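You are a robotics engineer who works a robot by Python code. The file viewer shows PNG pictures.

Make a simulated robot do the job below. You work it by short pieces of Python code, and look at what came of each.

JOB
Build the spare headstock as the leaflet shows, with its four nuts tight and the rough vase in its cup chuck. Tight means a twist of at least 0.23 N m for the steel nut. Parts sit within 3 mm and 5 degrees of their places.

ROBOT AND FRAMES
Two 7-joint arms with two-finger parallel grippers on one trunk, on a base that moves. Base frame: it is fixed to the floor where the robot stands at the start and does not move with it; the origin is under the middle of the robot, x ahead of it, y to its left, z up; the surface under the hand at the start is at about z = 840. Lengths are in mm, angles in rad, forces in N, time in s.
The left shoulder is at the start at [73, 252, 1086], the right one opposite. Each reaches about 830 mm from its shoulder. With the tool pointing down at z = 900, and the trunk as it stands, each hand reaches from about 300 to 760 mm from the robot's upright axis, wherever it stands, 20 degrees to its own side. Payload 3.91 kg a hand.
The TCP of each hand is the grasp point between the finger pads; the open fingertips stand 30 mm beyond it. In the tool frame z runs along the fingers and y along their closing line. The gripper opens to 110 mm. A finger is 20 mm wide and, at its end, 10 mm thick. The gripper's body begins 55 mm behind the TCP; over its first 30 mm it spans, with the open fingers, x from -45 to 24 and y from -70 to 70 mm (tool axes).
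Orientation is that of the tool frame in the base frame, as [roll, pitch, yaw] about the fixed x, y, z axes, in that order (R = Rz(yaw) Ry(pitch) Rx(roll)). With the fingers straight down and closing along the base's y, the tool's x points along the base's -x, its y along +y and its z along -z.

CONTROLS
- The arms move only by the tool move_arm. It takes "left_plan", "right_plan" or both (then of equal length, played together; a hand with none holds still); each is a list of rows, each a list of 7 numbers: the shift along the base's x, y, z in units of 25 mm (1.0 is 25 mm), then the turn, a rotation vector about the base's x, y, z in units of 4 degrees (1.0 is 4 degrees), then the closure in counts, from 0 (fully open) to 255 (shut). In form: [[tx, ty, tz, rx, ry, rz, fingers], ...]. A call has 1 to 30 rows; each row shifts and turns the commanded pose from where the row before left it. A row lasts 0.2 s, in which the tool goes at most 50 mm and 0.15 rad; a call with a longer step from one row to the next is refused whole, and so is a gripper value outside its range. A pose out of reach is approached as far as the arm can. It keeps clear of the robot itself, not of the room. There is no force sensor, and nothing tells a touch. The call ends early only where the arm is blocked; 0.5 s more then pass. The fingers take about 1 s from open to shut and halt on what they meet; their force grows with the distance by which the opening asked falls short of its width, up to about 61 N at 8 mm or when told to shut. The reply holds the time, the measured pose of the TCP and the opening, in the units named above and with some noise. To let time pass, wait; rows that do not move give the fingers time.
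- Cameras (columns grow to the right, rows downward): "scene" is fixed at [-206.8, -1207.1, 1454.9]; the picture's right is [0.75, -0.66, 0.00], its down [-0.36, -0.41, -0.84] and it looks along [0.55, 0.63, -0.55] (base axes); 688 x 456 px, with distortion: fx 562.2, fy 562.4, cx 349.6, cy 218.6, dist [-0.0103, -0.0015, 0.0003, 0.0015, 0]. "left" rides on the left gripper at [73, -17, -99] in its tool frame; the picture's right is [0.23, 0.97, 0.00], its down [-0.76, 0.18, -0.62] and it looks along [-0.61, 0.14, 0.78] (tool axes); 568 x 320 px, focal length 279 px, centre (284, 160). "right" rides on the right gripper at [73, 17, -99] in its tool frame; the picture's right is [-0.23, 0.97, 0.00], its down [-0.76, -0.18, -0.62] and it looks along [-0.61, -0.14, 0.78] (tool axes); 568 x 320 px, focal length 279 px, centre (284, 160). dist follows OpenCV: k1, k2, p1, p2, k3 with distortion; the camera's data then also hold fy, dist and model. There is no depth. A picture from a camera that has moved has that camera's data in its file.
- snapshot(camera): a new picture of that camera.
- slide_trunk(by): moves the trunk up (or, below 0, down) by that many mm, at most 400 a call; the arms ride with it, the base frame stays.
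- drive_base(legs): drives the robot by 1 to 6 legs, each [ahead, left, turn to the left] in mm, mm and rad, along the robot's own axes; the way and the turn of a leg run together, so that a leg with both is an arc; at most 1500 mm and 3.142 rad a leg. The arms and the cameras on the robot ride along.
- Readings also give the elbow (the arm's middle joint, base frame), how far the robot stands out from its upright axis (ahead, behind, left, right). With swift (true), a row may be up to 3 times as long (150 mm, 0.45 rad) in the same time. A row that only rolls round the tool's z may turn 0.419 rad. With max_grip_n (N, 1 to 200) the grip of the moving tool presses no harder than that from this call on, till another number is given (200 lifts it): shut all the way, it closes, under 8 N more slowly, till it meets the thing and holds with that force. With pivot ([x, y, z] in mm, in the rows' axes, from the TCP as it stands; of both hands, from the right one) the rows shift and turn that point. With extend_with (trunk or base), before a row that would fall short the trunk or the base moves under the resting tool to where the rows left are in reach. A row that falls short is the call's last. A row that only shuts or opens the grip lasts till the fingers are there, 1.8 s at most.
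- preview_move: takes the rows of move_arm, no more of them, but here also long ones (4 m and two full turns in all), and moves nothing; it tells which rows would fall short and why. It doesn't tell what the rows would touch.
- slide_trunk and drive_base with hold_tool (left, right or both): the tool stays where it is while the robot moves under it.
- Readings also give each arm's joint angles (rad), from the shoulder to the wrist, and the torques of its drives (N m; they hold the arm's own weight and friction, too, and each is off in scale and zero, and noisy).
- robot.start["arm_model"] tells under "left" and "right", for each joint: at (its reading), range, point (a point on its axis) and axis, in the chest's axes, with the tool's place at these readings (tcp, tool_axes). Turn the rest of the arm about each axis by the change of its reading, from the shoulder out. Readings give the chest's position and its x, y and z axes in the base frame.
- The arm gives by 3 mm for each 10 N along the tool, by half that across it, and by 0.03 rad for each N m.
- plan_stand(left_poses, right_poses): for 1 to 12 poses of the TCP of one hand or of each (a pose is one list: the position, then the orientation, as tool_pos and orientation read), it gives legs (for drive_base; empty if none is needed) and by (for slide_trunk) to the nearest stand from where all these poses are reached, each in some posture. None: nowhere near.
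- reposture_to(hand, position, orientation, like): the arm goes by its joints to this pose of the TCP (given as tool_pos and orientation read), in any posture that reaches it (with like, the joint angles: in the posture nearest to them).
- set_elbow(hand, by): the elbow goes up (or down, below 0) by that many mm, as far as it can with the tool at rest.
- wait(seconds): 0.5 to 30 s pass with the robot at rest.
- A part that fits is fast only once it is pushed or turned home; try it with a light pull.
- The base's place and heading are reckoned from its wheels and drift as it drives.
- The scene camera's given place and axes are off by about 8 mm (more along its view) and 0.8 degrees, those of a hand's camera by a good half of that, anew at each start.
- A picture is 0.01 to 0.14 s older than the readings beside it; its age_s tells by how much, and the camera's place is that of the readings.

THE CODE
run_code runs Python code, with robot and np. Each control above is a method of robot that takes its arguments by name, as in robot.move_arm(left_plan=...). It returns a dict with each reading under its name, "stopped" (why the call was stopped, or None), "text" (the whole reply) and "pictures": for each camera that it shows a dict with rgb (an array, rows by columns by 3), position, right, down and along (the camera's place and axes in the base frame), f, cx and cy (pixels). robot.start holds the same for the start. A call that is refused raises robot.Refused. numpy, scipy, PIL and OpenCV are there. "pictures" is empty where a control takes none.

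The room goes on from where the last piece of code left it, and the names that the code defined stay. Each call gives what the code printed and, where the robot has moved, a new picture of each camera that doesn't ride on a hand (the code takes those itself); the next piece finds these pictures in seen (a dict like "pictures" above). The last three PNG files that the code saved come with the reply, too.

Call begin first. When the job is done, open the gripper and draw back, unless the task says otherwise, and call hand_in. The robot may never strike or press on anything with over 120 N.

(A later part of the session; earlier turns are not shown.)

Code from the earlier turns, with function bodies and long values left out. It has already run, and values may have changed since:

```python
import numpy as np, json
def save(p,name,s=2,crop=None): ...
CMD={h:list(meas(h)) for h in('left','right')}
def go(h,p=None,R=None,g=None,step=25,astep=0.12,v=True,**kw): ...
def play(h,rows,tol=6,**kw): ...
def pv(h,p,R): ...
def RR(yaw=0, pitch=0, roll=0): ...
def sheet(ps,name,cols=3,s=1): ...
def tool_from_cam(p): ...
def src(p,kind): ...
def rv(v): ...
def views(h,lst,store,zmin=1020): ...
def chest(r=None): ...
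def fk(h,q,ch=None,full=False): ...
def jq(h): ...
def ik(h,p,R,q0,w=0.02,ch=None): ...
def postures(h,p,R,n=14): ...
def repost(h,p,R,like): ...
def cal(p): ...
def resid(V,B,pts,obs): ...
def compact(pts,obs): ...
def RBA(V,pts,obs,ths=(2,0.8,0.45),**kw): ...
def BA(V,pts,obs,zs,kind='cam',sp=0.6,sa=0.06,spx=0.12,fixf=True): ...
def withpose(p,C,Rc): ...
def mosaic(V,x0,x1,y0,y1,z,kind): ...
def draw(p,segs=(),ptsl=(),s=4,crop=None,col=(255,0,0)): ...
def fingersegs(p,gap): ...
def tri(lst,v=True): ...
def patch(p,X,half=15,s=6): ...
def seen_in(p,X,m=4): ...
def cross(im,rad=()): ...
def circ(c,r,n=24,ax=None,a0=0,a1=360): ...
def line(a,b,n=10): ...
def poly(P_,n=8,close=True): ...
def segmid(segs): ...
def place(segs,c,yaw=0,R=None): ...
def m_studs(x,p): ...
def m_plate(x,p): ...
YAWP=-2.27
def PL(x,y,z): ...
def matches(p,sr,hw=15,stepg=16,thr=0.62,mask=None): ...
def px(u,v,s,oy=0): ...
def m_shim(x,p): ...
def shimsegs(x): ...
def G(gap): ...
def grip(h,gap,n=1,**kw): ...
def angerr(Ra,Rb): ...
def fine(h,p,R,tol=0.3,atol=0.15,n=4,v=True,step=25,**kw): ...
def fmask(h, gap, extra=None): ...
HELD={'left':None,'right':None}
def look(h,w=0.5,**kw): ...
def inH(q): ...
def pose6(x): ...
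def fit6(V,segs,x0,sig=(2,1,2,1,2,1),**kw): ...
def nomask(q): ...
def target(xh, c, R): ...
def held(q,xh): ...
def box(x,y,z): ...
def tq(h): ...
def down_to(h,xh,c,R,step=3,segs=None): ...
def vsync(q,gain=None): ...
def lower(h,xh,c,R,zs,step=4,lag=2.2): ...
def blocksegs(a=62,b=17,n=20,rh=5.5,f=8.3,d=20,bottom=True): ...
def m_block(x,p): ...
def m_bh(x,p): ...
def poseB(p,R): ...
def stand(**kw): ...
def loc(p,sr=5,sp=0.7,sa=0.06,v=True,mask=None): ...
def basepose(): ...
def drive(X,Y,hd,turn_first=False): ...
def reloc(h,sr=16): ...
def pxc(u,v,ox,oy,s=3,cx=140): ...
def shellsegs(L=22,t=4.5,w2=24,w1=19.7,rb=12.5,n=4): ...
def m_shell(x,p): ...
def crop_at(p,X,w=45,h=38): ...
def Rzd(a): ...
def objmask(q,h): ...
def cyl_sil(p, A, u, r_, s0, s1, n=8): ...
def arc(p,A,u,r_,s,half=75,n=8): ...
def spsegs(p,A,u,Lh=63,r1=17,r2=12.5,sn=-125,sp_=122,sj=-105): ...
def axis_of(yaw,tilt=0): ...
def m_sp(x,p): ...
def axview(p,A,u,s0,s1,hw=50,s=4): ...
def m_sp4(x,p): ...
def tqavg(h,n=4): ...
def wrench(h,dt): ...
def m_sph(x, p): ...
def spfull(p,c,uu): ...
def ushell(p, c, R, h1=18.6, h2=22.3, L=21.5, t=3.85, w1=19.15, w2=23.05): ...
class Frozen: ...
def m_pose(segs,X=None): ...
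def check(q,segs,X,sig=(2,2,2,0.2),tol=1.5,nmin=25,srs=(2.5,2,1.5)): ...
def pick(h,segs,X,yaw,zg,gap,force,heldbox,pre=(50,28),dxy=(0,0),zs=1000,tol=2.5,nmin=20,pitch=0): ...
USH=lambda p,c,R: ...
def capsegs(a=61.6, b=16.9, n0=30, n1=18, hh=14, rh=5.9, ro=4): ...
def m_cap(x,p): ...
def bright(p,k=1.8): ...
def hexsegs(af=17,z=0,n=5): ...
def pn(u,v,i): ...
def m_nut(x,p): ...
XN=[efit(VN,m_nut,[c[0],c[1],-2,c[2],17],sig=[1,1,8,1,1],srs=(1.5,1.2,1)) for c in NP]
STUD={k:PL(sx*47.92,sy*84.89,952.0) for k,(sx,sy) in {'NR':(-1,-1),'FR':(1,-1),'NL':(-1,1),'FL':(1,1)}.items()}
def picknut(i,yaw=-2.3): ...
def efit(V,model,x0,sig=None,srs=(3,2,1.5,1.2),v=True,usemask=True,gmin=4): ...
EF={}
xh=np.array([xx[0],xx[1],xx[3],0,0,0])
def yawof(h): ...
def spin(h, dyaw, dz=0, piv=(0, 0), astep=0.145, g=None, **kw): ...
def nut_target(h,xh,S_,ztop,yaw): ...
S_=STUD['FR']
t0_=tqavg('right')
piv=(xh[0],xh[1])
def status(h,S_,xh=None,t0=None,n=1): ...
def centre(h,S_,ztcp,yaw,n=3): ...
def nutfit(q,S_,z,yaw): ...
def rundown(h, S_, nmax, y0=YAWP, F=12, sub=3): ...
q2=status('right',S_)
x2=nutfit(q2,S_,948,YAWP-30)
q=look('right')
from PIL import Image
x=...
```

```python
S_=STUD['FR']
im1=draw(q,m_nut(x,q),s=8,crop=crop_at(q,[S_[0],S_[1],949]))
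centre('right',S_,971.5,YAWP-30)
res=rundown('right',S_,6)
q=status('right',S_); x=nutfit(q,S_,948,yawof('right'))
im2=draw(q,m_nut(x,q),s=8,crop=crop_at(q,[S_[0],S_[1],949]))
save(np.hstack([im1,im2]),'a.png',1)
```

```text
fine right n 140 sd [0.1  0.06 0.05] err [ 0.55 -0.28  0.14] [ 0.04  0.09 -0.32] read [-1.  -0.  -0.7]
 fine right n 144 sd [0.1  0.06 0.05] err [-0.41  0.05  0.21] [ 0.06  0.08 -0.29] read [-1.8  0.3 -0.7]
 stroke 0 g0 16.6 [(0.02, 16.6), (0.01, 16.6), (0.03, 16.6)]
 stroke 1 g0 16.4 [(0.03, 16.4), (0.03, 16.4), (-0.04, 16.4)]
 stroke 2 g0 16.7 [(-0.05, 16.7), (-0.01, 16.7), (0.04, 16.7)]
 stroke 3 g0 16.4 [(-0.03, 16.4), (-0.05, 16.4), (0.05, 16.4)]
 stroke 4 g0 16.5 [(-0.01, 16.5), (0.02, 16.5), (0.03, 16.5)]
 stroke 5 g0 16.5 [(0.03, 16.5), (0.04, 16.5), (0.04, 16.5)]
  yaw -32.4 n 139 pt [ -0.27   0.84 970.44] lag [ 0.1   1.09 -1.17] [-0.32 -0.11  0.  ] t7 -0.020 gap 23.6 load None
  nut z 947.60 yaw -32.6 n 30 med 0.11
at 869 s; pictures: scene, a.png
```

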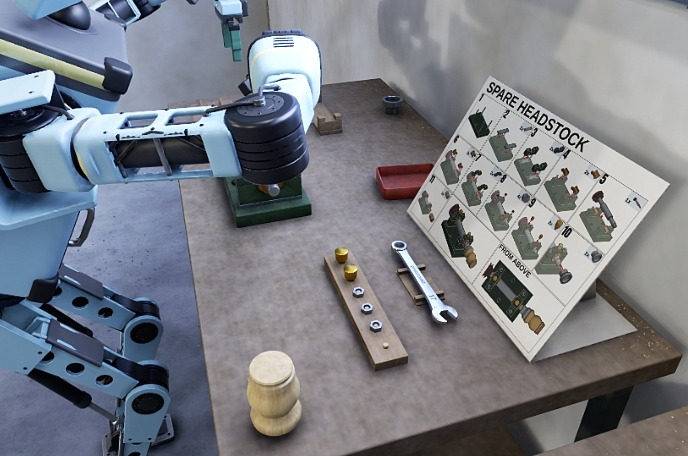

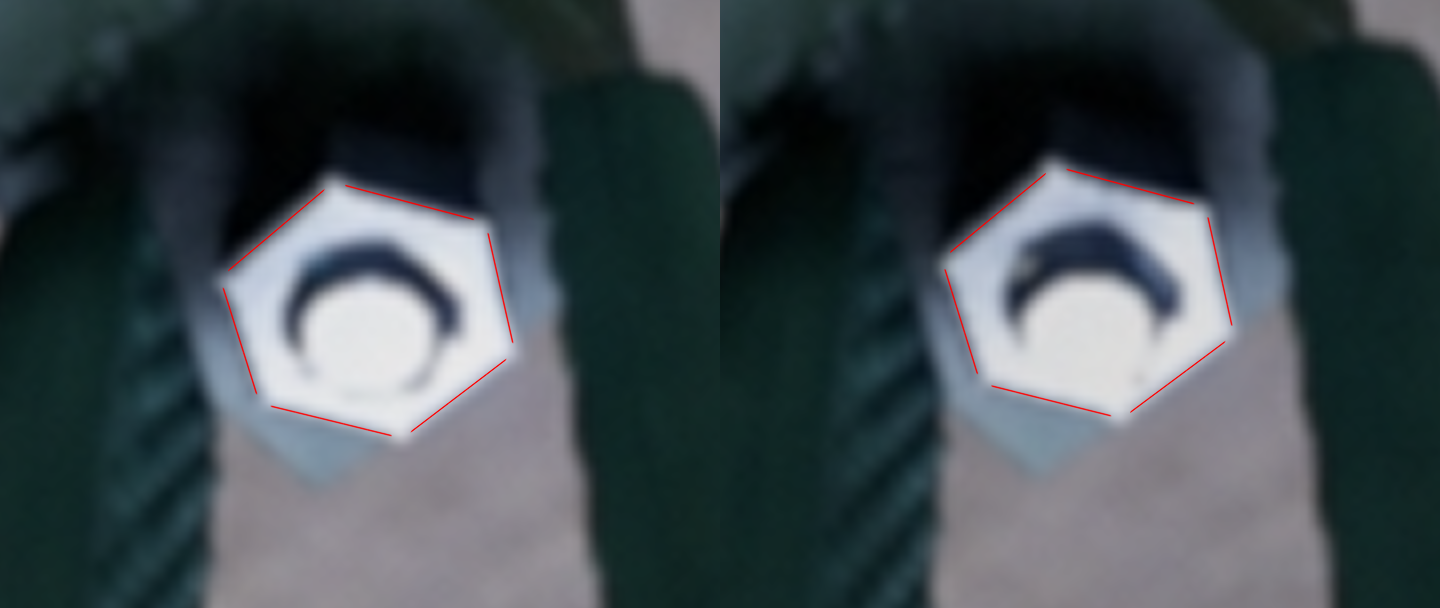

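```python
centre('right',S_,971.0,YAWP-30)
res=rundown('right',S_,6)
q=status('right',S_); x=nutfit(q,S_,946,yawof('right'))
im2=draw(q,m_nut(x,q),s=8,crop=crop_at(q,[S_[0],S_[1],947]))
save(im2,'a.png',1)
```

```text
fine right n 142 sd [0.11 0.06 0.05] err [-0.01  1.02 -0.59] [-0.29 -0.05 -0.13] read [ 0.5 -0.6 -0.8]
 fine right n 144 sd [0.11 0.06 0.05] err [-0.35  0.07 -0.58] [-0.29 -0.05 -0.13] read [-0.4 -0.7 -0.3]
 fine right n 142 sd [0.1  0.06 0.05] err [-0.43  0.04  0.17] [ 0.12  0.1  -0.08] read [-1.6 -0.3 -0.6]
 stroke 0 g0 16.6 [(0.0, 16.6), (0.01, 16.6), (0.02, 16.6)]
 stroke 1 g0 16.5 [(0.04, 16.5), (0.02, 16.5), (0.03, 16.5)]
 stroke 2 g0 16.7 [(0.02, 16.7), (-0.02, 16.7), (0.02, 16.7)]
 stroke 3 g0 16.6 [(0.04, 16.6), (0.0, 16.6), (0.04, 16.6)]
 stroke 4 g0 16.6 [(-0.04, 16.6), (0.05, 16.6), (0.01, 16.6)]
 stroke 5 g0 16.3 [(-0.07, 16.3), (0.03, 16.3), (-0.03, 16.3)]
  yaw -32.3 n 146 pt [ -0.29  -0.18 970.79] lag [ 0.1   0.08 -0.29] [0.14 0.25 0.01] t7 0.000 gap 23.4 load None
  nut z 946.22 yaw -32.7 n 30 med 0.19
at 912 s; pictures: scene, a.png
```

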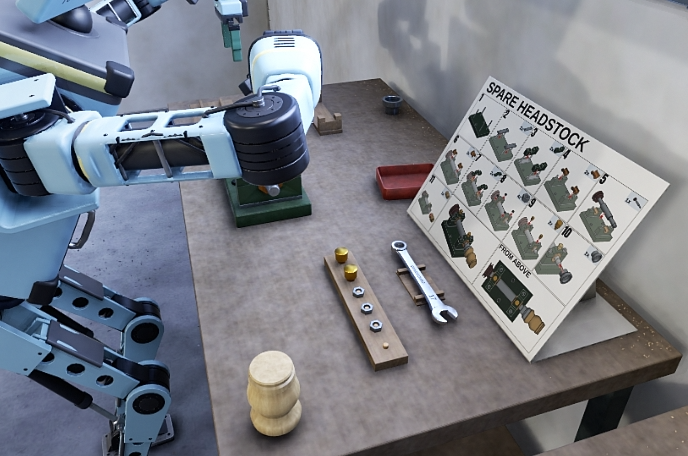

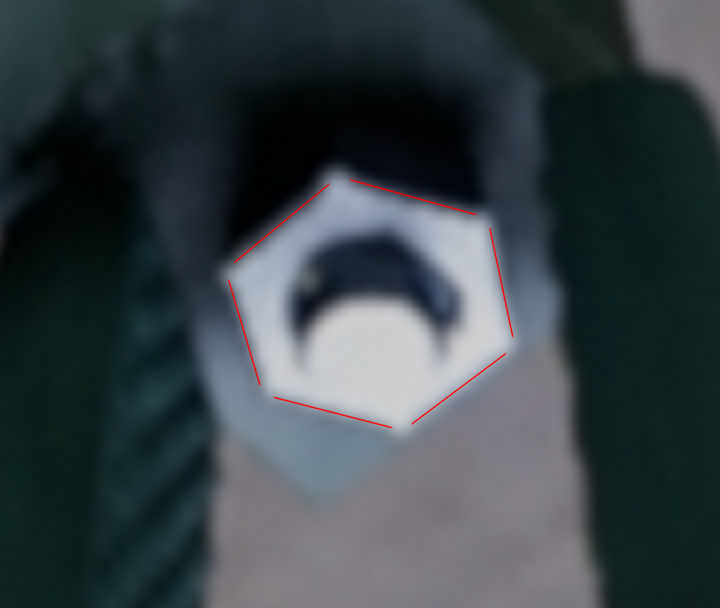

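```python
centre('right',S_,970.0,YAWP-30)
res=rundown('right',S_,6)
q=status('right',S_,n=2); x=nutfit(q,S_,945,yawof('right'))
im2=draw(q,m_nut(x,q),s=8,crop=crop_at(q,[S_[0],S_[1],946]))
save(im2,'a.png',1)
```

```text
fine right n 142 sd [0.1  0.06 0.05] err [-0.06  0.29 -0.42] [ 0.16  0.31 -0.04] read [0.2 0.3 0.1]
 stroke 0 g0 16.3 [(0.01, 16.7), (0.02, 16.7), (0.01, 16.7)]
 stroke 1 g0 16.7 [(0.03, 16.7), (0.04, 16.7), (-0.04, 16.7)]
 stroke 2 g0 16.6 [(-0.03, 16.5), (-0.08, 16.5), (0.0, 16.5)]
 stroke 3 g0 16.7 [(-0.02, 16.7), (-0.01, 16.7), (0.01, 16.7)]
 stroke 4 g0 16.5 [(0.04, 16.5), (0.08, 16.5), (0.12, 16.5)] RESIST at yaw -32.28474722385635
  yaw -32.3 n 144 pt [ -0.17  -0.38 970.68] lag [ 0.04 -0.25  0.89] [ 0.16 -0.02 -0.13] t7 0.000 gap 16.5 load None
  nut z 945.24 yaw -32.1 n 30 med 0.16
at 946 s; pictures: scene, a.png
```

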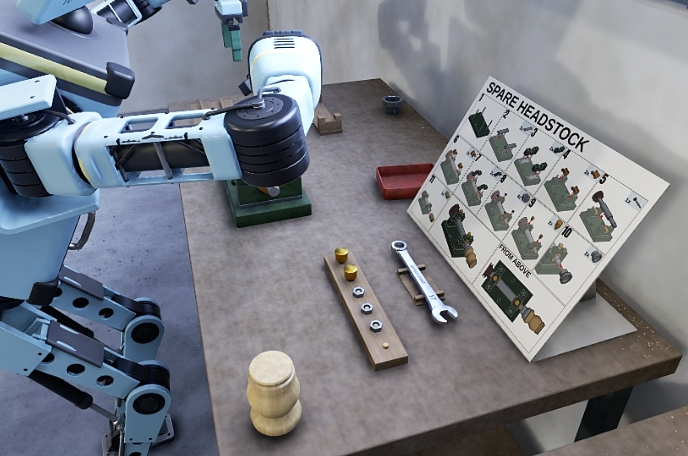

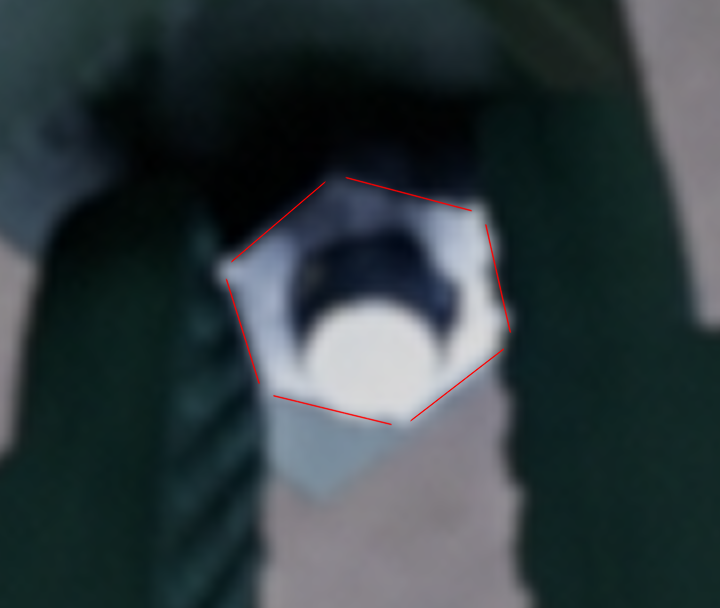

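```python
def tstroke(h,S_,span=60,F=200,goal=0.45,step=6,t0=0.0):
    # starts open with flats square; shuts and turns clockwise in small steps, at most span degrees
    r=play(h,[[0,0,0,0,0,0,255]],max_grip_n=F); g0=r[h+'_finger_gap']; done=0; log=[]; t=tqavg(h,2)[6]; log.append((0,round(float(t),2),g0))
    while done<span-1e-6:
        st=step if abs(t-t0)<0.1 else (2.5 if abs(t-t0)<0.3 else 1.2); st=min(st,span-done)
        r=spin(h,-st,0,(0,0.33),astep=0.05); done+=st; t=tqavg(h,2)[6]; g=r[h+'_finger_gap']; log.append((round(done,1),round(float(t),2),g))
        if abs(t-t0)>=goal or g>g0+1.0: break
    print(log); return done,t
play('right',[[0,0,0,0,0,0,G(23.5)]])
centre('right',S_,970.0,YAWP-30)
spin('right',60,0,(0,0.33))
q=status('right',S_,n=3); x=nutfit(q,S_,945,yawof('right'))
d,t=tstroke('right',S_,span=30)
q=status('right',S_,n=3); x=nutfit(q,S_,945,yawof('right'))
save(draw(q,m_nut(x,q),s=8,crop=crop_at(q,[S_[0],S_[1],946])),'a.png',1)
```

```text
 fine right n 140 sd [0.1  0.06 0.05] err [ 0.86 -0.45  0.48] [ 0.22  0.07 -0.14] read [0.1 0.8 0. ]
 fine right n 142 sd [0.1  0.06 0.05] err [-0.02 -0.08 -0.48] [ 0.23  0.11 -0.15] read [ 0.2 -0.5 -1.1]
  yaw 27.7 n 47 pt [  0.89  -0.65 970.28] lag [ 0.75 -0.31  0.52] [ 0.09 -0.31 -0.09] t7 0.003 gap 23.4 load None
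  nut z 944.84 yaw 28.5 n 30 med 0.17
[(0, 0.07, 15.7), (6, 0.04, 15.6), (12, 0.02, 15.6), (18, 0.07, 15.6), (24, 0.11, 15.6), (26.5, 0.1, 15.6), (29.0, 0.1, 15.6), (30.0, 0.1, 15.6)]
  yaw -2.3 n 123 pt [  0.6   -0.48 970.23] lag [ 0.62 -0.11  0.47] [-0.2  -0.37 -0.31] t7 0.077 gap 15.6 load None
  nut z 945.01 yaw -3.1 n 28 med 0.11
at 967 s; pictures: scene, a.png
```

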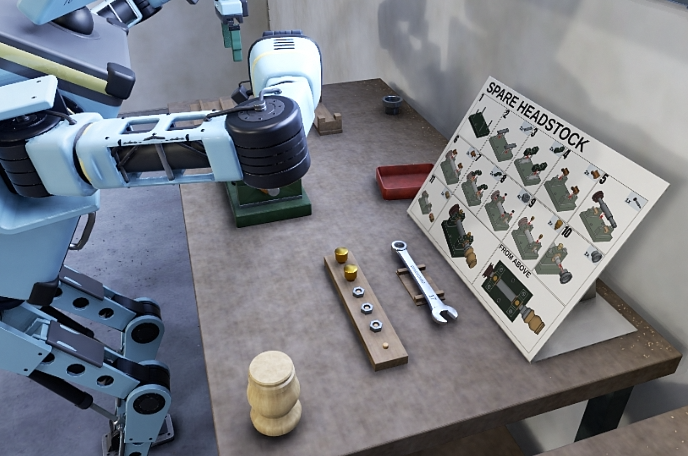

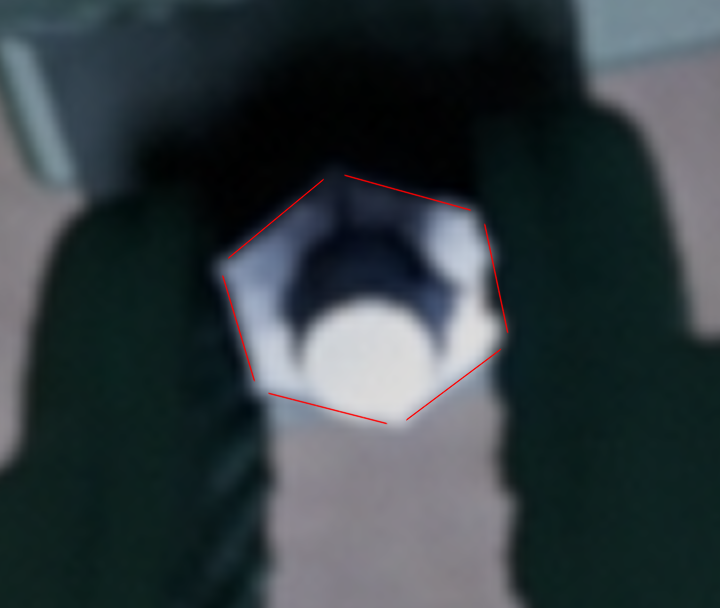

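```python
d,t=tstroke('right',S_,span=30)
q=status('right',S_,n=3); x=nutfit(q,S_,945,yawof('right'))
save(draw(q,m_nut(x,q),s=8,crop=crop_at(q,[S_[0],S_[1],946])),'a.png',1)
```

```text
[(0, 0.07, 15.6), (6, 0.1, 15.6), (8.5, 0.14, 15.6), (11.0, 0.14, 15.6), (13.5, 0.11, 15.6), (16.0, 0.12, 15.6), (18.5, 0.16, 15.6), (21.0, 0.16, 15.6), (23.5, 0.15, 15.6), (26.0, 0.15, 15.6), (28.5, 0.15, 15.6), (30.0, 0.12, 15.6)]
  yaw -32.3 n 140 pt [  0.43  -0.71 970.18] lag [ 0.62 -0.39  0.42] [-0.36 -0.08 -0.16] t7 0.060 gap 15.6 load None
  nut z 944.97 yaw -32.6 n 28 med 0.19
at 987 s; pictures: scene, a.png
```

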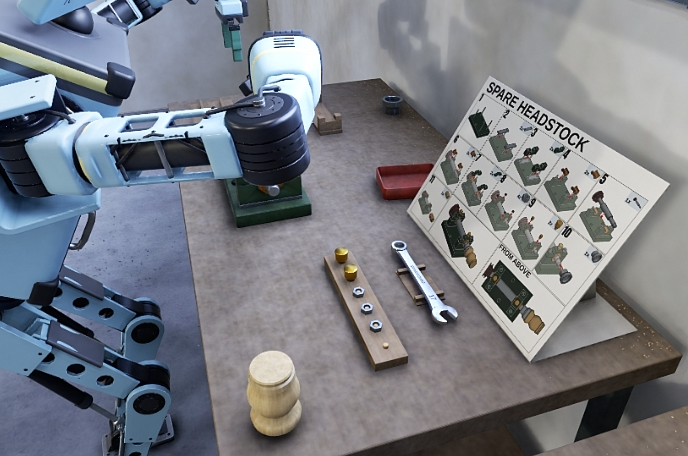

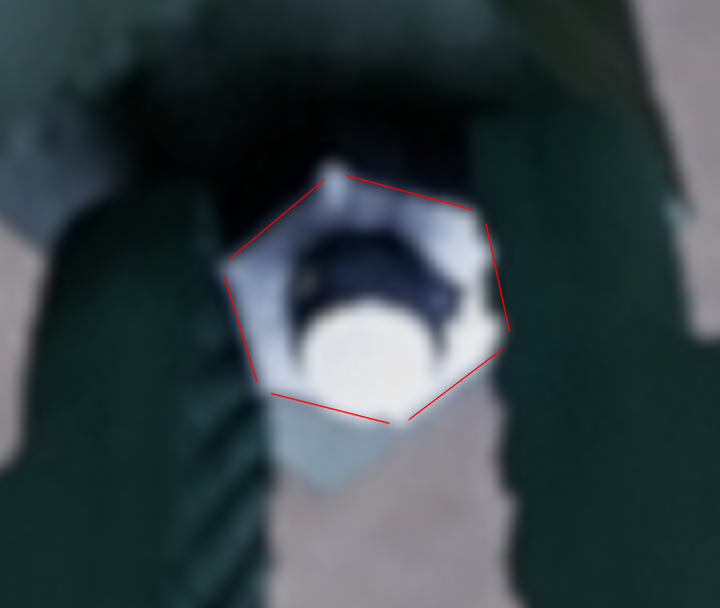

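```python
def tstroke(h,S_,span=60,F=200,goal=0.45,step=5,t0=0.0):
    r=play(h,[[0,0,0,0,0,0,255]],max_grip_n=F); g0=r[h+'_finger_gap']; done=0; log=[]; t=tq(h)[6]; log.append((0,round(float(t),2),g0)); ts=[]
    while done<span-1e-6:
        st=min(step,span-done)
        r=spin(h,-st,0,(0,0.33),astep=0.09); done+=st; t=tq(h)[6]; g=r[h+'_finger_gap']; ts.append(t); log.append((round(done,1),round(float(t),2),g))
        if (len(ts)>1 and np.mean(ts[-2:])-t0>=goal) or t-t0>goal+0.1 or g>g0+1.0: break
    print(log); return done,t
play('right',[[0,0,0,0,0,0,G(23.5)]])
spin('right',60,0,(0,0.33))
q=status('right',S_,n=3); x=nutfit(q,S_,945,yawof('right'))
d,t=tstroke('right',S_,span=60)
q=status('right',S_,n=1); x=nutfit(q,S_,945,yawof('right'))
print([round(float(tqavg('right',1)[6]),2) for i in range(6)])
save(draw(q,m_nut(x,q),s=8,crop=crop_at(q,[S_[0],S_[1],946])),'a.png',1)
```

```text
yaw 27.7 n 49 pt [ -0.29  -0.45 970.4 ] lag [-0.43 -0.11  0.64] [-0.05 -0.39 -0.31] t7 0.003 gap 23.9 load None
  nut z 944.67 yaw 27.3 n 30 med 0.19
[(0, -0.01, 15.8), (5, 0.33, 15.8), (10, 0.41, 15.8), (15, 0.4, 15.8), (20, 0.4, 15.8), (25, 0.44, 15.8), (30, 0.47, 15.8)]
  yaw -2.3 n 124 pt [ -0.11  -0.53 970.42] lag [-0.09 -0.16  0.66] [-0.17 -0.04  0.12] t7 0.300 gap 15.8 load None
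  nut z 945.24 yaw -2.1 n 28 med 0.16
[0.14, 0.14, 0.12, 0.03, 0.06, 0.03]
at 999 s; pictures: scene, a.png
```

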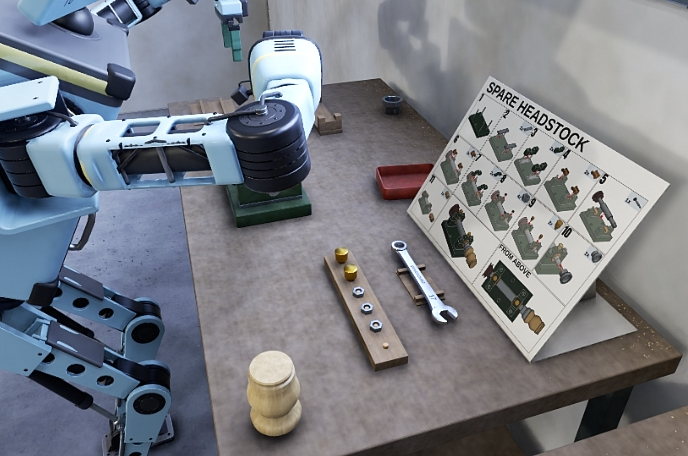

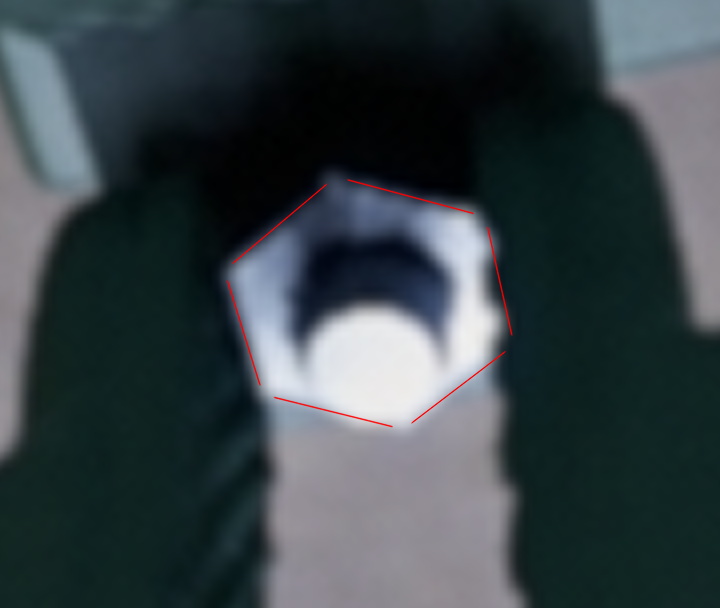

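```python
play('right',[[0,0,0,0,0,0,G(23.5)]])
q=status('right',S_,n=2); x=nutfit(q,S_,945,yawof('right'))
p,R=CMD['right']; go('right',p+[0,0,40],R,step=8)
spin('right',30,0)
log=[]
for i in range(6):
    spin('right',-5,0,(0,0.33),astep=0.09); log.append(round(float(tq('right')[6]),2))
print('free air',log)
q=look('right'); x=nutfit(q,S_,945,-2.3)
save(q,'a.png',2)
```

```text
yaw -2.3 n 119 pt [ -0.34  -0.51 970.3 ] lag [-0.32 -0.14  0.53] [-0.22 -0.08 -0.16] t7 -0.020 gap 22.8 load None
  nut z 944.65 yaw -1.3 n 30 med 0.18
right at [ 469.922 -249.457 1009.7  ] err [ 0.1 -2.  -0.1] [-0.2 -0.1 -0.3] gap 22.8
free air [0.0, -0.03, 0.01, -0.01, 0.0, 0.02]
loc right n 183 med 0.19 d [ 0.61 -0.05 -0.55  0.08 -0.05  0.09] sd [0.09 0.08 0.06] tcp [ 469.71 -247.24 1010.43] vs cmd [0.08 0.24 0.67] [-0.23 -0.13 -0.21]
  nut z 944.99 yaw -1.7 n 30 med 0.16
at 1006 s; pictures: scene, a.png
```

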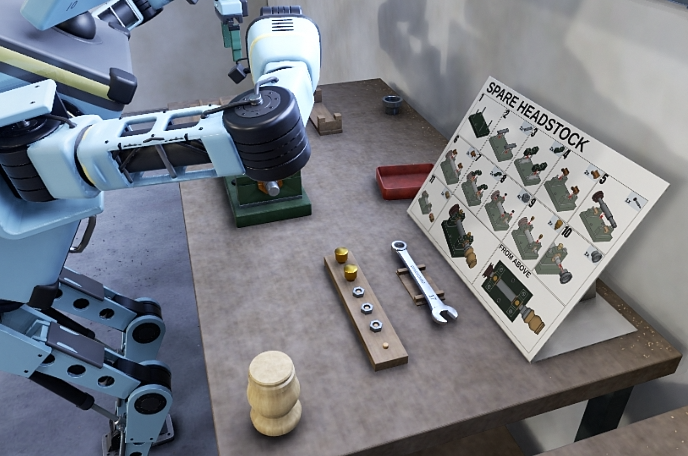

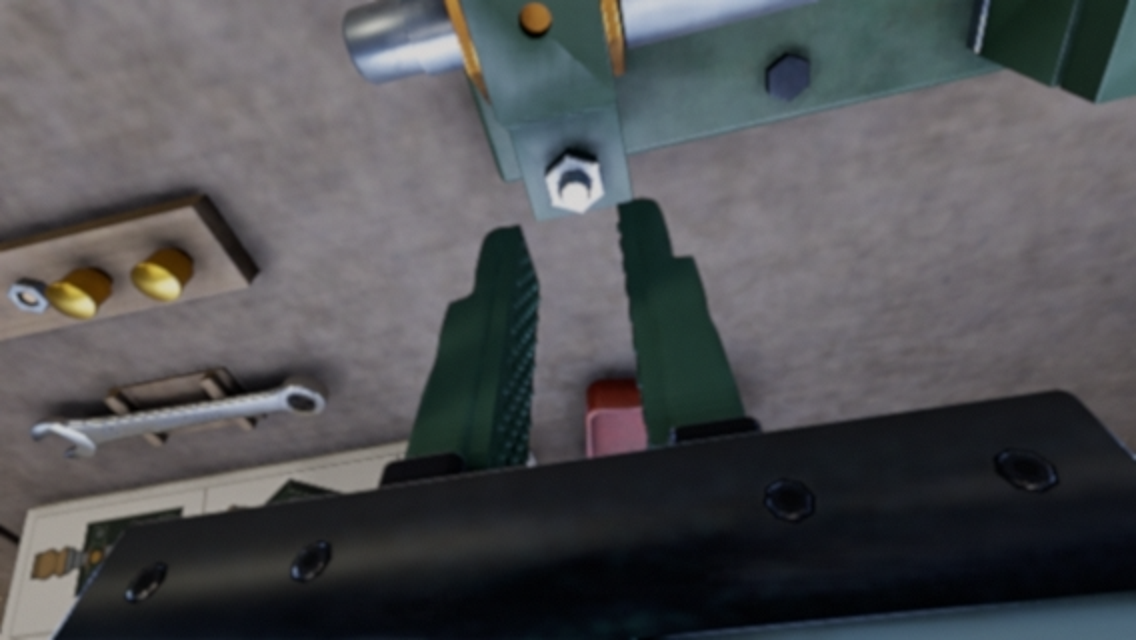

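```python
NUTYAW={'FR':-1.7}
go('right',[469.7,-247.2,1020],RR(-2.3),v=False)
go('right',[XN[2][0],XN[2][1],1020],RR(-2.3),step=35,v=False)
xh=picknut(2); print(xh)
def refit(h='right'):
    q=look(h,v=False)
    return q
q=look('right'); 
```

```text
loc right n 12 med 0.26 d [ 0.36  0.17 -0.12  0.04 -0.02  0.  ] sd [0.12 0.17 0.09] tcp [ 486.41 -639.08  927.98] vs cmd [-0.25 -1.24  0.58] [-0.06 -0.23 -0.19]
 check [ 486.482 -638.026   -2.419  863.927] n 30 med 0.12 OK
loc right n 6 med 0.38 d [-0.58  0.52  0.17  0.02  0.    0.03] sd [0.12 0.18 0.11] tcp [ 486.28 -637.58  901.26] vs cmd [-0.2   0.45 -0.14] [-0.06 -0.13 -0.18]
 check [ 486.858 -637.979   -2.122  863.791] n 30 med 0.19 OK
right at [ 487.144 -637.708  887.2  ] err [ 0.3  0.3 -0.2] [ 0.  -0.2 -0.2] gap 24.7
loc right n 5 med 0.28 d [-0.05 -0.79  0.27 -0.02  0.01  0.01] sd [0.12 0.16 0.11] tcp [ 486.7  -637.84  887.84] vs cmd [-0.15  0.14  0.44] [-0.08 -0.11 -0.22]
right gap 16.0
loc right n 7 med 0.24 d [-0.03 -0.56  0.35 -0.03  0.01  0.  ] sd [0.12 0.16 0.11] tcp [ 486.68 -637.76  887.94] vs cmd [-0.18  0.22  0.54] [-0.09 -0.12 -0.24]
loc right n 11 med 0.38 d [ 1.38  0.06 -0.18 -0.02 -0.01  0.  ] sd [0.11 0.16 0.09] tcp [ 486.18 -638.63  913.6 ] vs cmd [-0.68 -0.65  1.2 ] [-0.02 -0.15 -0.22]
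fit [  1.315   0.098  -0.015 -26.241] 
  sd [0.2   0.062 0.272 0.326] n 56 med px 0.17
[  1.315   0.098 -26.241   0.      0.     -0.015]
loc right n 10 med 0.26 d [ 1.32  0.03 -0.19  0.01 -0.02  0.01] sd [0.11 0.15 0.09] tcp [ 486.12 -638.66  913.49] vs cmd [-0.74 -0.68  1.09] [ 0.01 -0.16 -0.2 ]
at 1019 s; pictures: scene, pick.png
```

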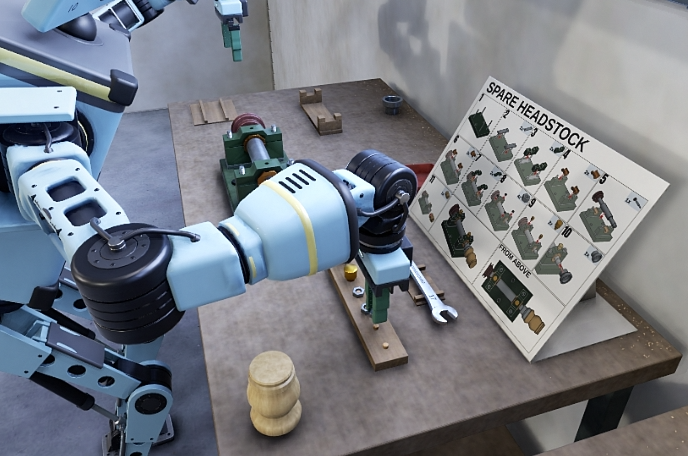

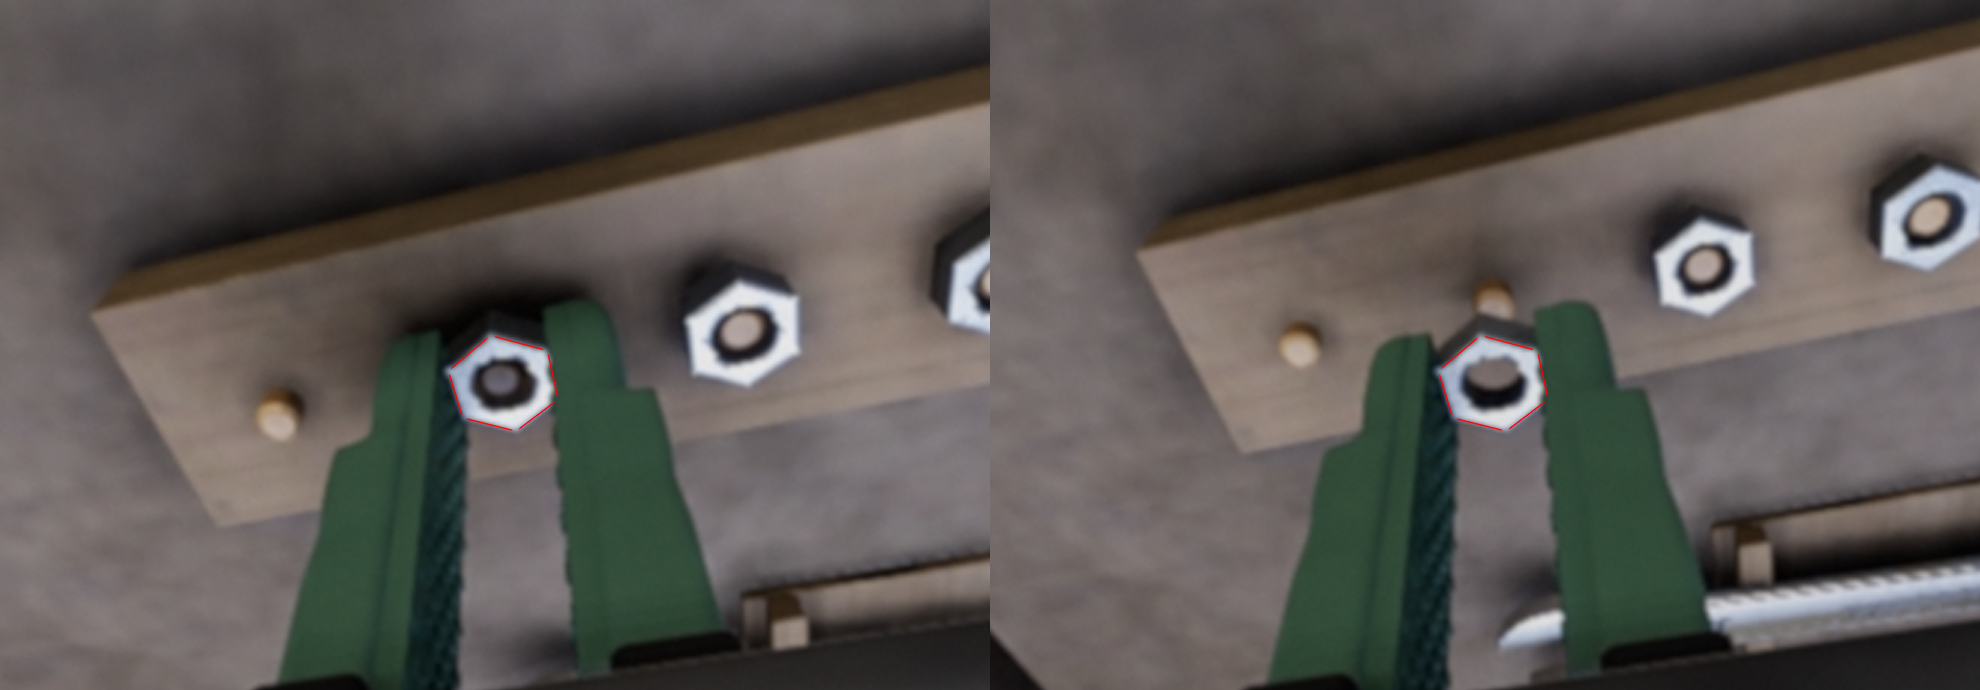

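```python
def refit(xh,zt,h='right'):
    q=look(h,v=False)
    x=efit([nomask(inH(q))],m_nut,[xh[0]-1.2,0.4,0,zt,16.7],sig=[2,1,.5,.02,1],gmin=2)
    return np.array([x[0],x[1],x[3],0,0,x[2]])
go('right',CMD['right'][0]*[1,1,0]+[0,0,1010],step=25,v=False)
xh=refit(xh,864-887.9); print(xh)
S_=STUD['NR']
for y in (YAWP+150,YAWP+90,YAWP-30):
    p_,R_=nut_target('right',xh,S_,975,y); print(y,pv('right',p_,R_)[:150])
p_,R_=nut_target('right',xh,S_,985,YAWP); go('right',p_,R_,step=35)
q=look('right'); vsync(q); save(draw(q,[circ([S_[0],S_[1],952],4)] if False else [],ptsl=[S_],s=2),'a.png',1)
```

```text
fit [ -0.285   0.182   0.05  -23.9    16.27 ] 
  sd [0.057 0.048 0.44  0.02  0.074] n 30 med px 0.16
[ -0.285   0.182 -23.9     0.      0.      0.05 ]
147.73 every row is in reach
87.73 every row is in reach
-32.27 every row is in reach
right at [ 372.317 -245.455 1004.9  ] err [-2. -2. -4.] [ 0.  -0.2 -0.2] gap 16.0
loc right n 161 med 0.16 d [ 0.96 -0.44  0.16 -0.03  0.05  0.02] sd [0.09 0.08 0.08] tcp [ 374.16 -244.15 1005.71] vs cmd [-0.18 -0.68 -3.19] [-0.1  -0.13 -0.19]
at 1024 s; pictures: scene, a.png
```

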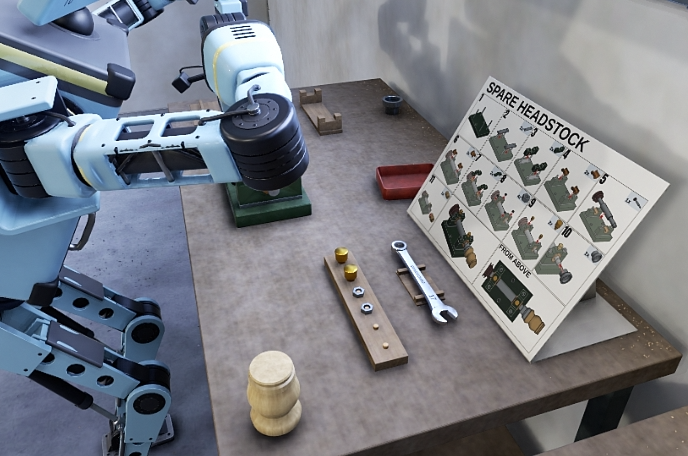

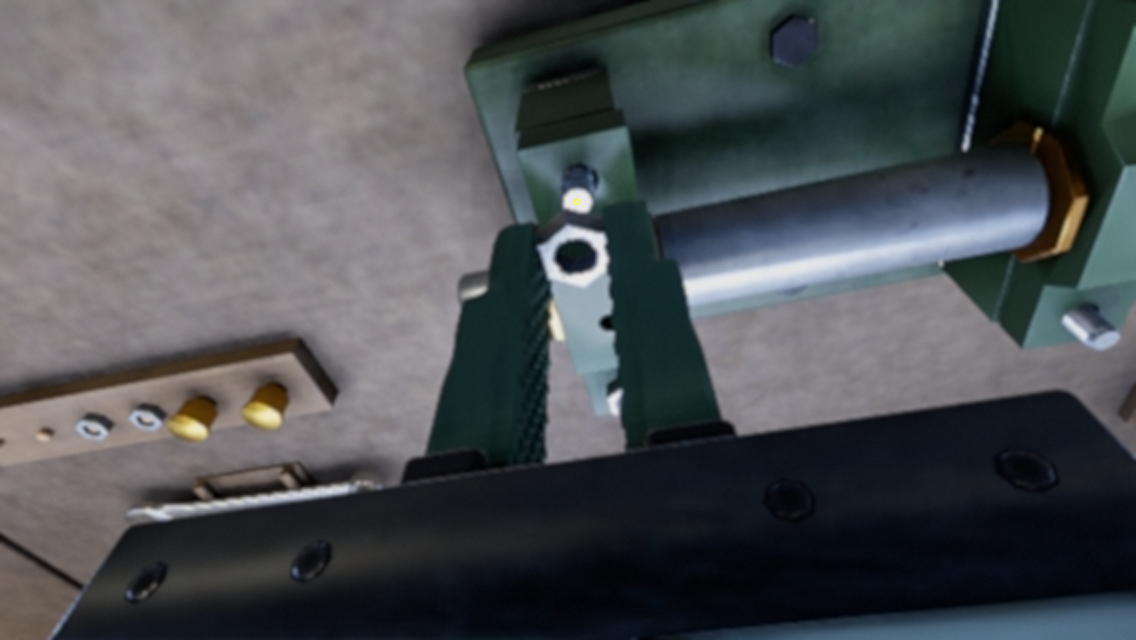

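```python
xh[0]=-0.05; xh[1]=0.25
def start_nut(h,xh,S_,y0,zs=(960.5,957,953.5,951.2)):
    p_,R_=nut_target(h,xh,S_,975,y0); 
    spin(h,y0-yawof(h),0); go(h,p_,R_,v=False)
    q=look(h); vsync(q)
    p_,R_=nut_target(h,xh,S_,963.5,y0); q=fine(h,p_,R_,tol=0.35,atol=0.3,n=5,step=4)
    t0=tqavg(h,3); ims=[draw(q,ptsl=[S_],s=6,crop=crop_at(q,S_))]
    for z in zs:
        p_,R_=nut_target(h,xh,S_,z,y0); go(h,p_,R_,step=1.5,v=False); q=status(h,S_,xh,t0); ims.append(draw(q,s=6,crop=crop_at(q,S_)))
        if q['t'][2]-p_[2]>1.2: print('LAG'); break
    sheet(ims,'a.png',3); return t0
print(yawof('right'))
t0=start_nut('right',xh,S_,YAWP+150)
```

```text
-2.396244904541645
loc right n 28 med 0.16 d [ 1.31  0.32 -0.46  0.02 -0.03  0.04] sd [0.18 0.16 0.12] tcp [ 374.89 -242.87 1002.24] vs cmd [0.74 0.16 3.34] [ 0.13 -0.04  0.06]
 fine right n 22 sd [0.19 0.17 0.18] err [ 0.25  1.02 -0.02] [ 0.17 -0.11 -0.04] read [ 0.1 -0.3  0.3]
 fine right n 21 sd [0.19 0.17 0.18] err [0.25 0.28 0.28] [ 0.07 -0.05 -0.04] read [-1.4 -0.2 -0.5]
  yaw 147.7 n 20 pt [ -0.66   0.66 960.34] lag [-0.62  0.81 -0.16] [-0.36  0.11  0.03] t7 -0.020 gap 16.0 load [-0.16  1.01  0.6  -0.15 -0.03 -0.01]
  yaw 147.7 n 22 pt [ -0.25   0.29 956.81] lag [-0.23  0.43 -0.19] [-0.34  0.04 -0.02] t7 -0.010 gap 16.0 load [ 0.93  1.61  0.16 -0.3   0.16  0.  ]
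  yaw 147.7 n 23 pt [ -0.12   0.58 952.29] lag [-0.05  0.73 -1.21] [-0.37  0.17  0.01] t7 -0.010 gap 16.0 load [ 0.51  0.81 -0.04 -0.13  0.1   0.  ]
  yaw 147.7 n 22 pt [ -0.66   0.04 951.08] lag [-0.63  0.11 -0.12] [-0.18  0.08  0.01] t7 -0.030 gap 16.0 load [ 0.62  2.72  0.23 -0.04  0.19 -0.02]
at 1039 s; pictures: scene, a.png
```

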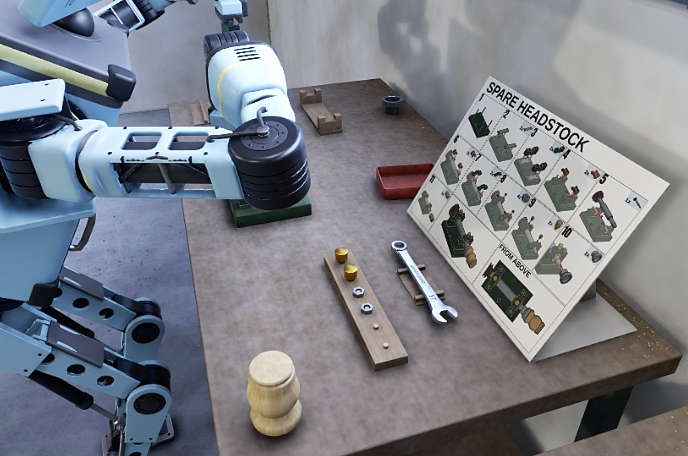

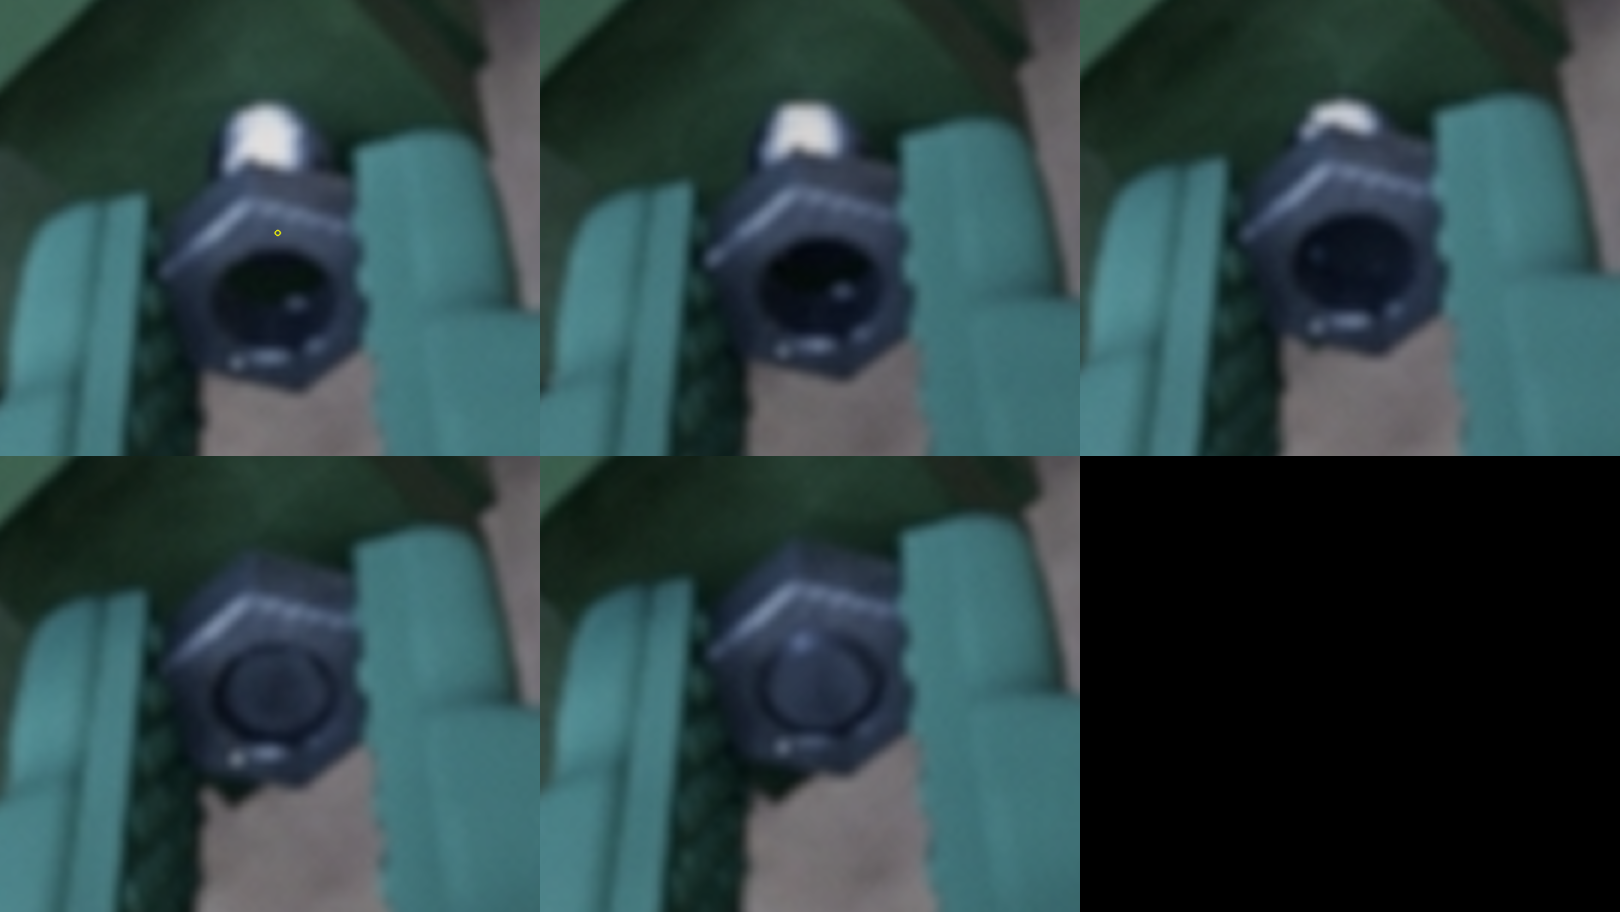

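```python
def thread_nut(h,xh,S_,y0,t0,turns=(60,60,60)):
    for z in (950.0,949.0):
        p_,R_=nut_target(h,xh,S_,z,y0); go(h,p_,R_,step=1,v=False); q=status(h,S_,xh,t0,n=2)
    for a in turns:
        spin(h,-a,-a/360*1.5,(xh[0],xh[1]),astep=0.1); print('  t7 now',tq(h)[6]); q=status(h,S_,xh)
    return q
q=thread_nut('right',xh,S_,YAWP+150,t0)
x=nutfit(q,S_,950,yawof('right'))
save(draw(q,m_nut(x,q),s=8,crop=crop_at(q,[S_[0],S_[1],950])),'a.png',1)
```

```text
yaw 147.7 n 22 pt [ -0.58   0.4  950.21] lag [-0.54  0.42  0.2 ] [-0.06  0.11  0.03] t7 -0.030 gap 16.0 load [ 0.53  0.54  3.11 -0.04  0.11 -0.02]
  yaw 147.7 n 21 pt [ -0.54   0.31 950.21] lag [-0.49  0.35  1.21] [-0.08  0.12  0.04] t7 -0.010 gap 16.0 load [ 0.52 -0.11  2.91  0.08  0.14  0.  ]
  t7 now 0.04
  yaw 87.7 n 82 pt [  0.15   0.86 949.68] lag [0.07 0.76 0.93] [ 0.25 -0.19  0.17] t7 0.000 gap 16.0 load None
  t7 now 0.04
  yaw 27.7 n 64 pt [  0.66   0.37 949.77] lag [0.63 0.26 1.27] [ 0.26 -0.07 -0.02] t7 0.000 gap 16.0 load None
  t7 now 0.05
  yaw -32.3 n 175 pt [  0.68  -0.63 949.27] lag [ 0.52 -0.73  1.02] [ 0.23 -0.37 -0.07] t7 0.000 gap 16.0 load None
  nut z 951.13 yaw -32.2 n 25 med 0.15
at 1051 s; pictures: scene, a.png
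```

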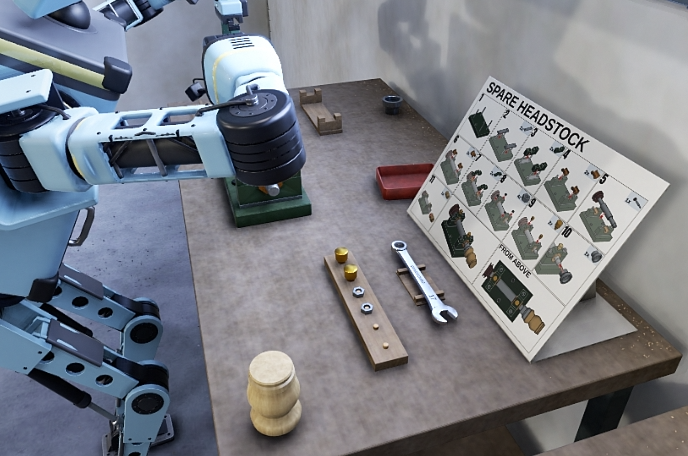

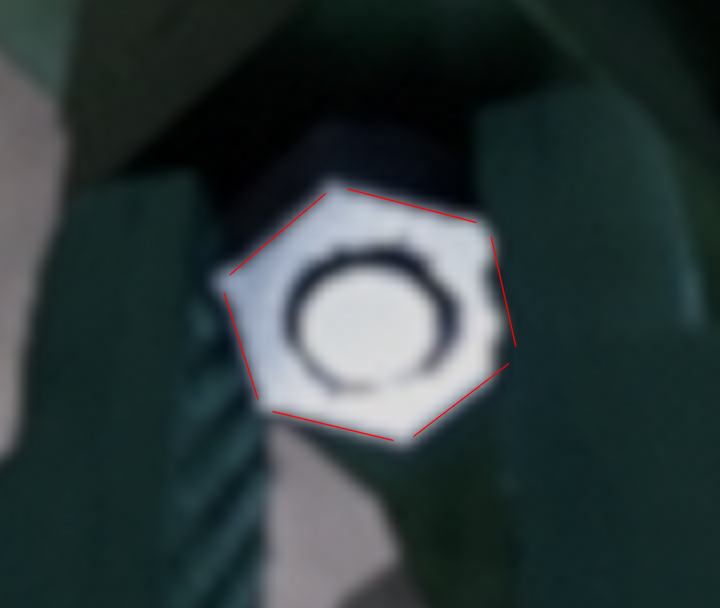

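```python
ta=tqavg('right',2)
p,R=CMD['right']; go('right',p+[0,0,2.3],step=1,v=False); q=status('right',S_,xh,ta,n=2)
go('right',p+[0,0,1.0],step=1,v=False)
play('right',[[0,0,0,0,0,0,G(23.5)]]); HELD['right']=None
centre('right',S_,972.5,YAWP-30)
q=status('right',S_); x=nutfit(q,S_,950,yawof('right'))
res=rundown('right',S_,6)
q=status('right',S_); x=nutfit(q,S_,949,yawof('right'))
save(draw(q,m_nut(x,q),s=8,crop=crop_at(q,[S_[0],S_[1],950])),'a.png',1)
```

```text
yaw -32.3 n 175 pt [  0.7   -0.66 949.26] lag [ 0.56 -0.75 -1.3 ] [ 0.22 -0.33 -0.07] t7 -0.010 gap 16.0 load [-0.03  1.09 -7.37  0.05 -0.12 -0.02]
 fine right n 169 sd [0.09 0.05 0.08] err [ 0.04 -0.39  0.76] [ 0.41  0.14 -0.13] read [-0.9 -2.   0. ]
 fine right n 170 sd [0.09 0.05 0.07] err [-0.22 -0.1  -0.43] [-0.04 -0.07  0.2 ] read [-2.1 -0.7 -0.9]
  yaw -32.2 n 171 pt [ -0.44  -0.34 972.1 ] lag [-0.15 -0.02 -0.18] [-0.02 -0.04  0.14] t7 -0.020 gap 23.2 load None
  nut z 951.20 yaw -31.7 n 30 med 0.16
 stroke 0 g0 16.5 [(0.01, 16.5), (0.0, 16.5), (-0.08, 16.5)]
 stroke 1 g0 16.4 [(-0.09, 16.4), (0.02, 16.4), (0.02, 16.4)]
 stroke 2 g0 16.4 [(0.03, 16.4), (0.02, 16.4), (0.01, 16.4)]
 stroke 3 g0 16.9 [(0.03, 16.9), (-0.02, 16.9), (-0.05, 16.9)]
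 stroke 4 g0 16.8 [(0.02, 16.8), (-0.03, 16.9), (-0.07, 16.8)]
 stroke 5 g0 16.6 [(0.02, 16.6), (0.04, 16.6), (0.03, 16.6)]
  yaw -32.2 n 168 pt [ -0.71  -0.37 972.78] lag [-0.43 -0.05  0.5 ] [-0.13 -0.18 -0.04] t7 -0.050 gap 23.5 load None
  nut z 949.51 yaw -32.0 n 30 med 0.09
at 1097 s; pictures: scene, a.png
```

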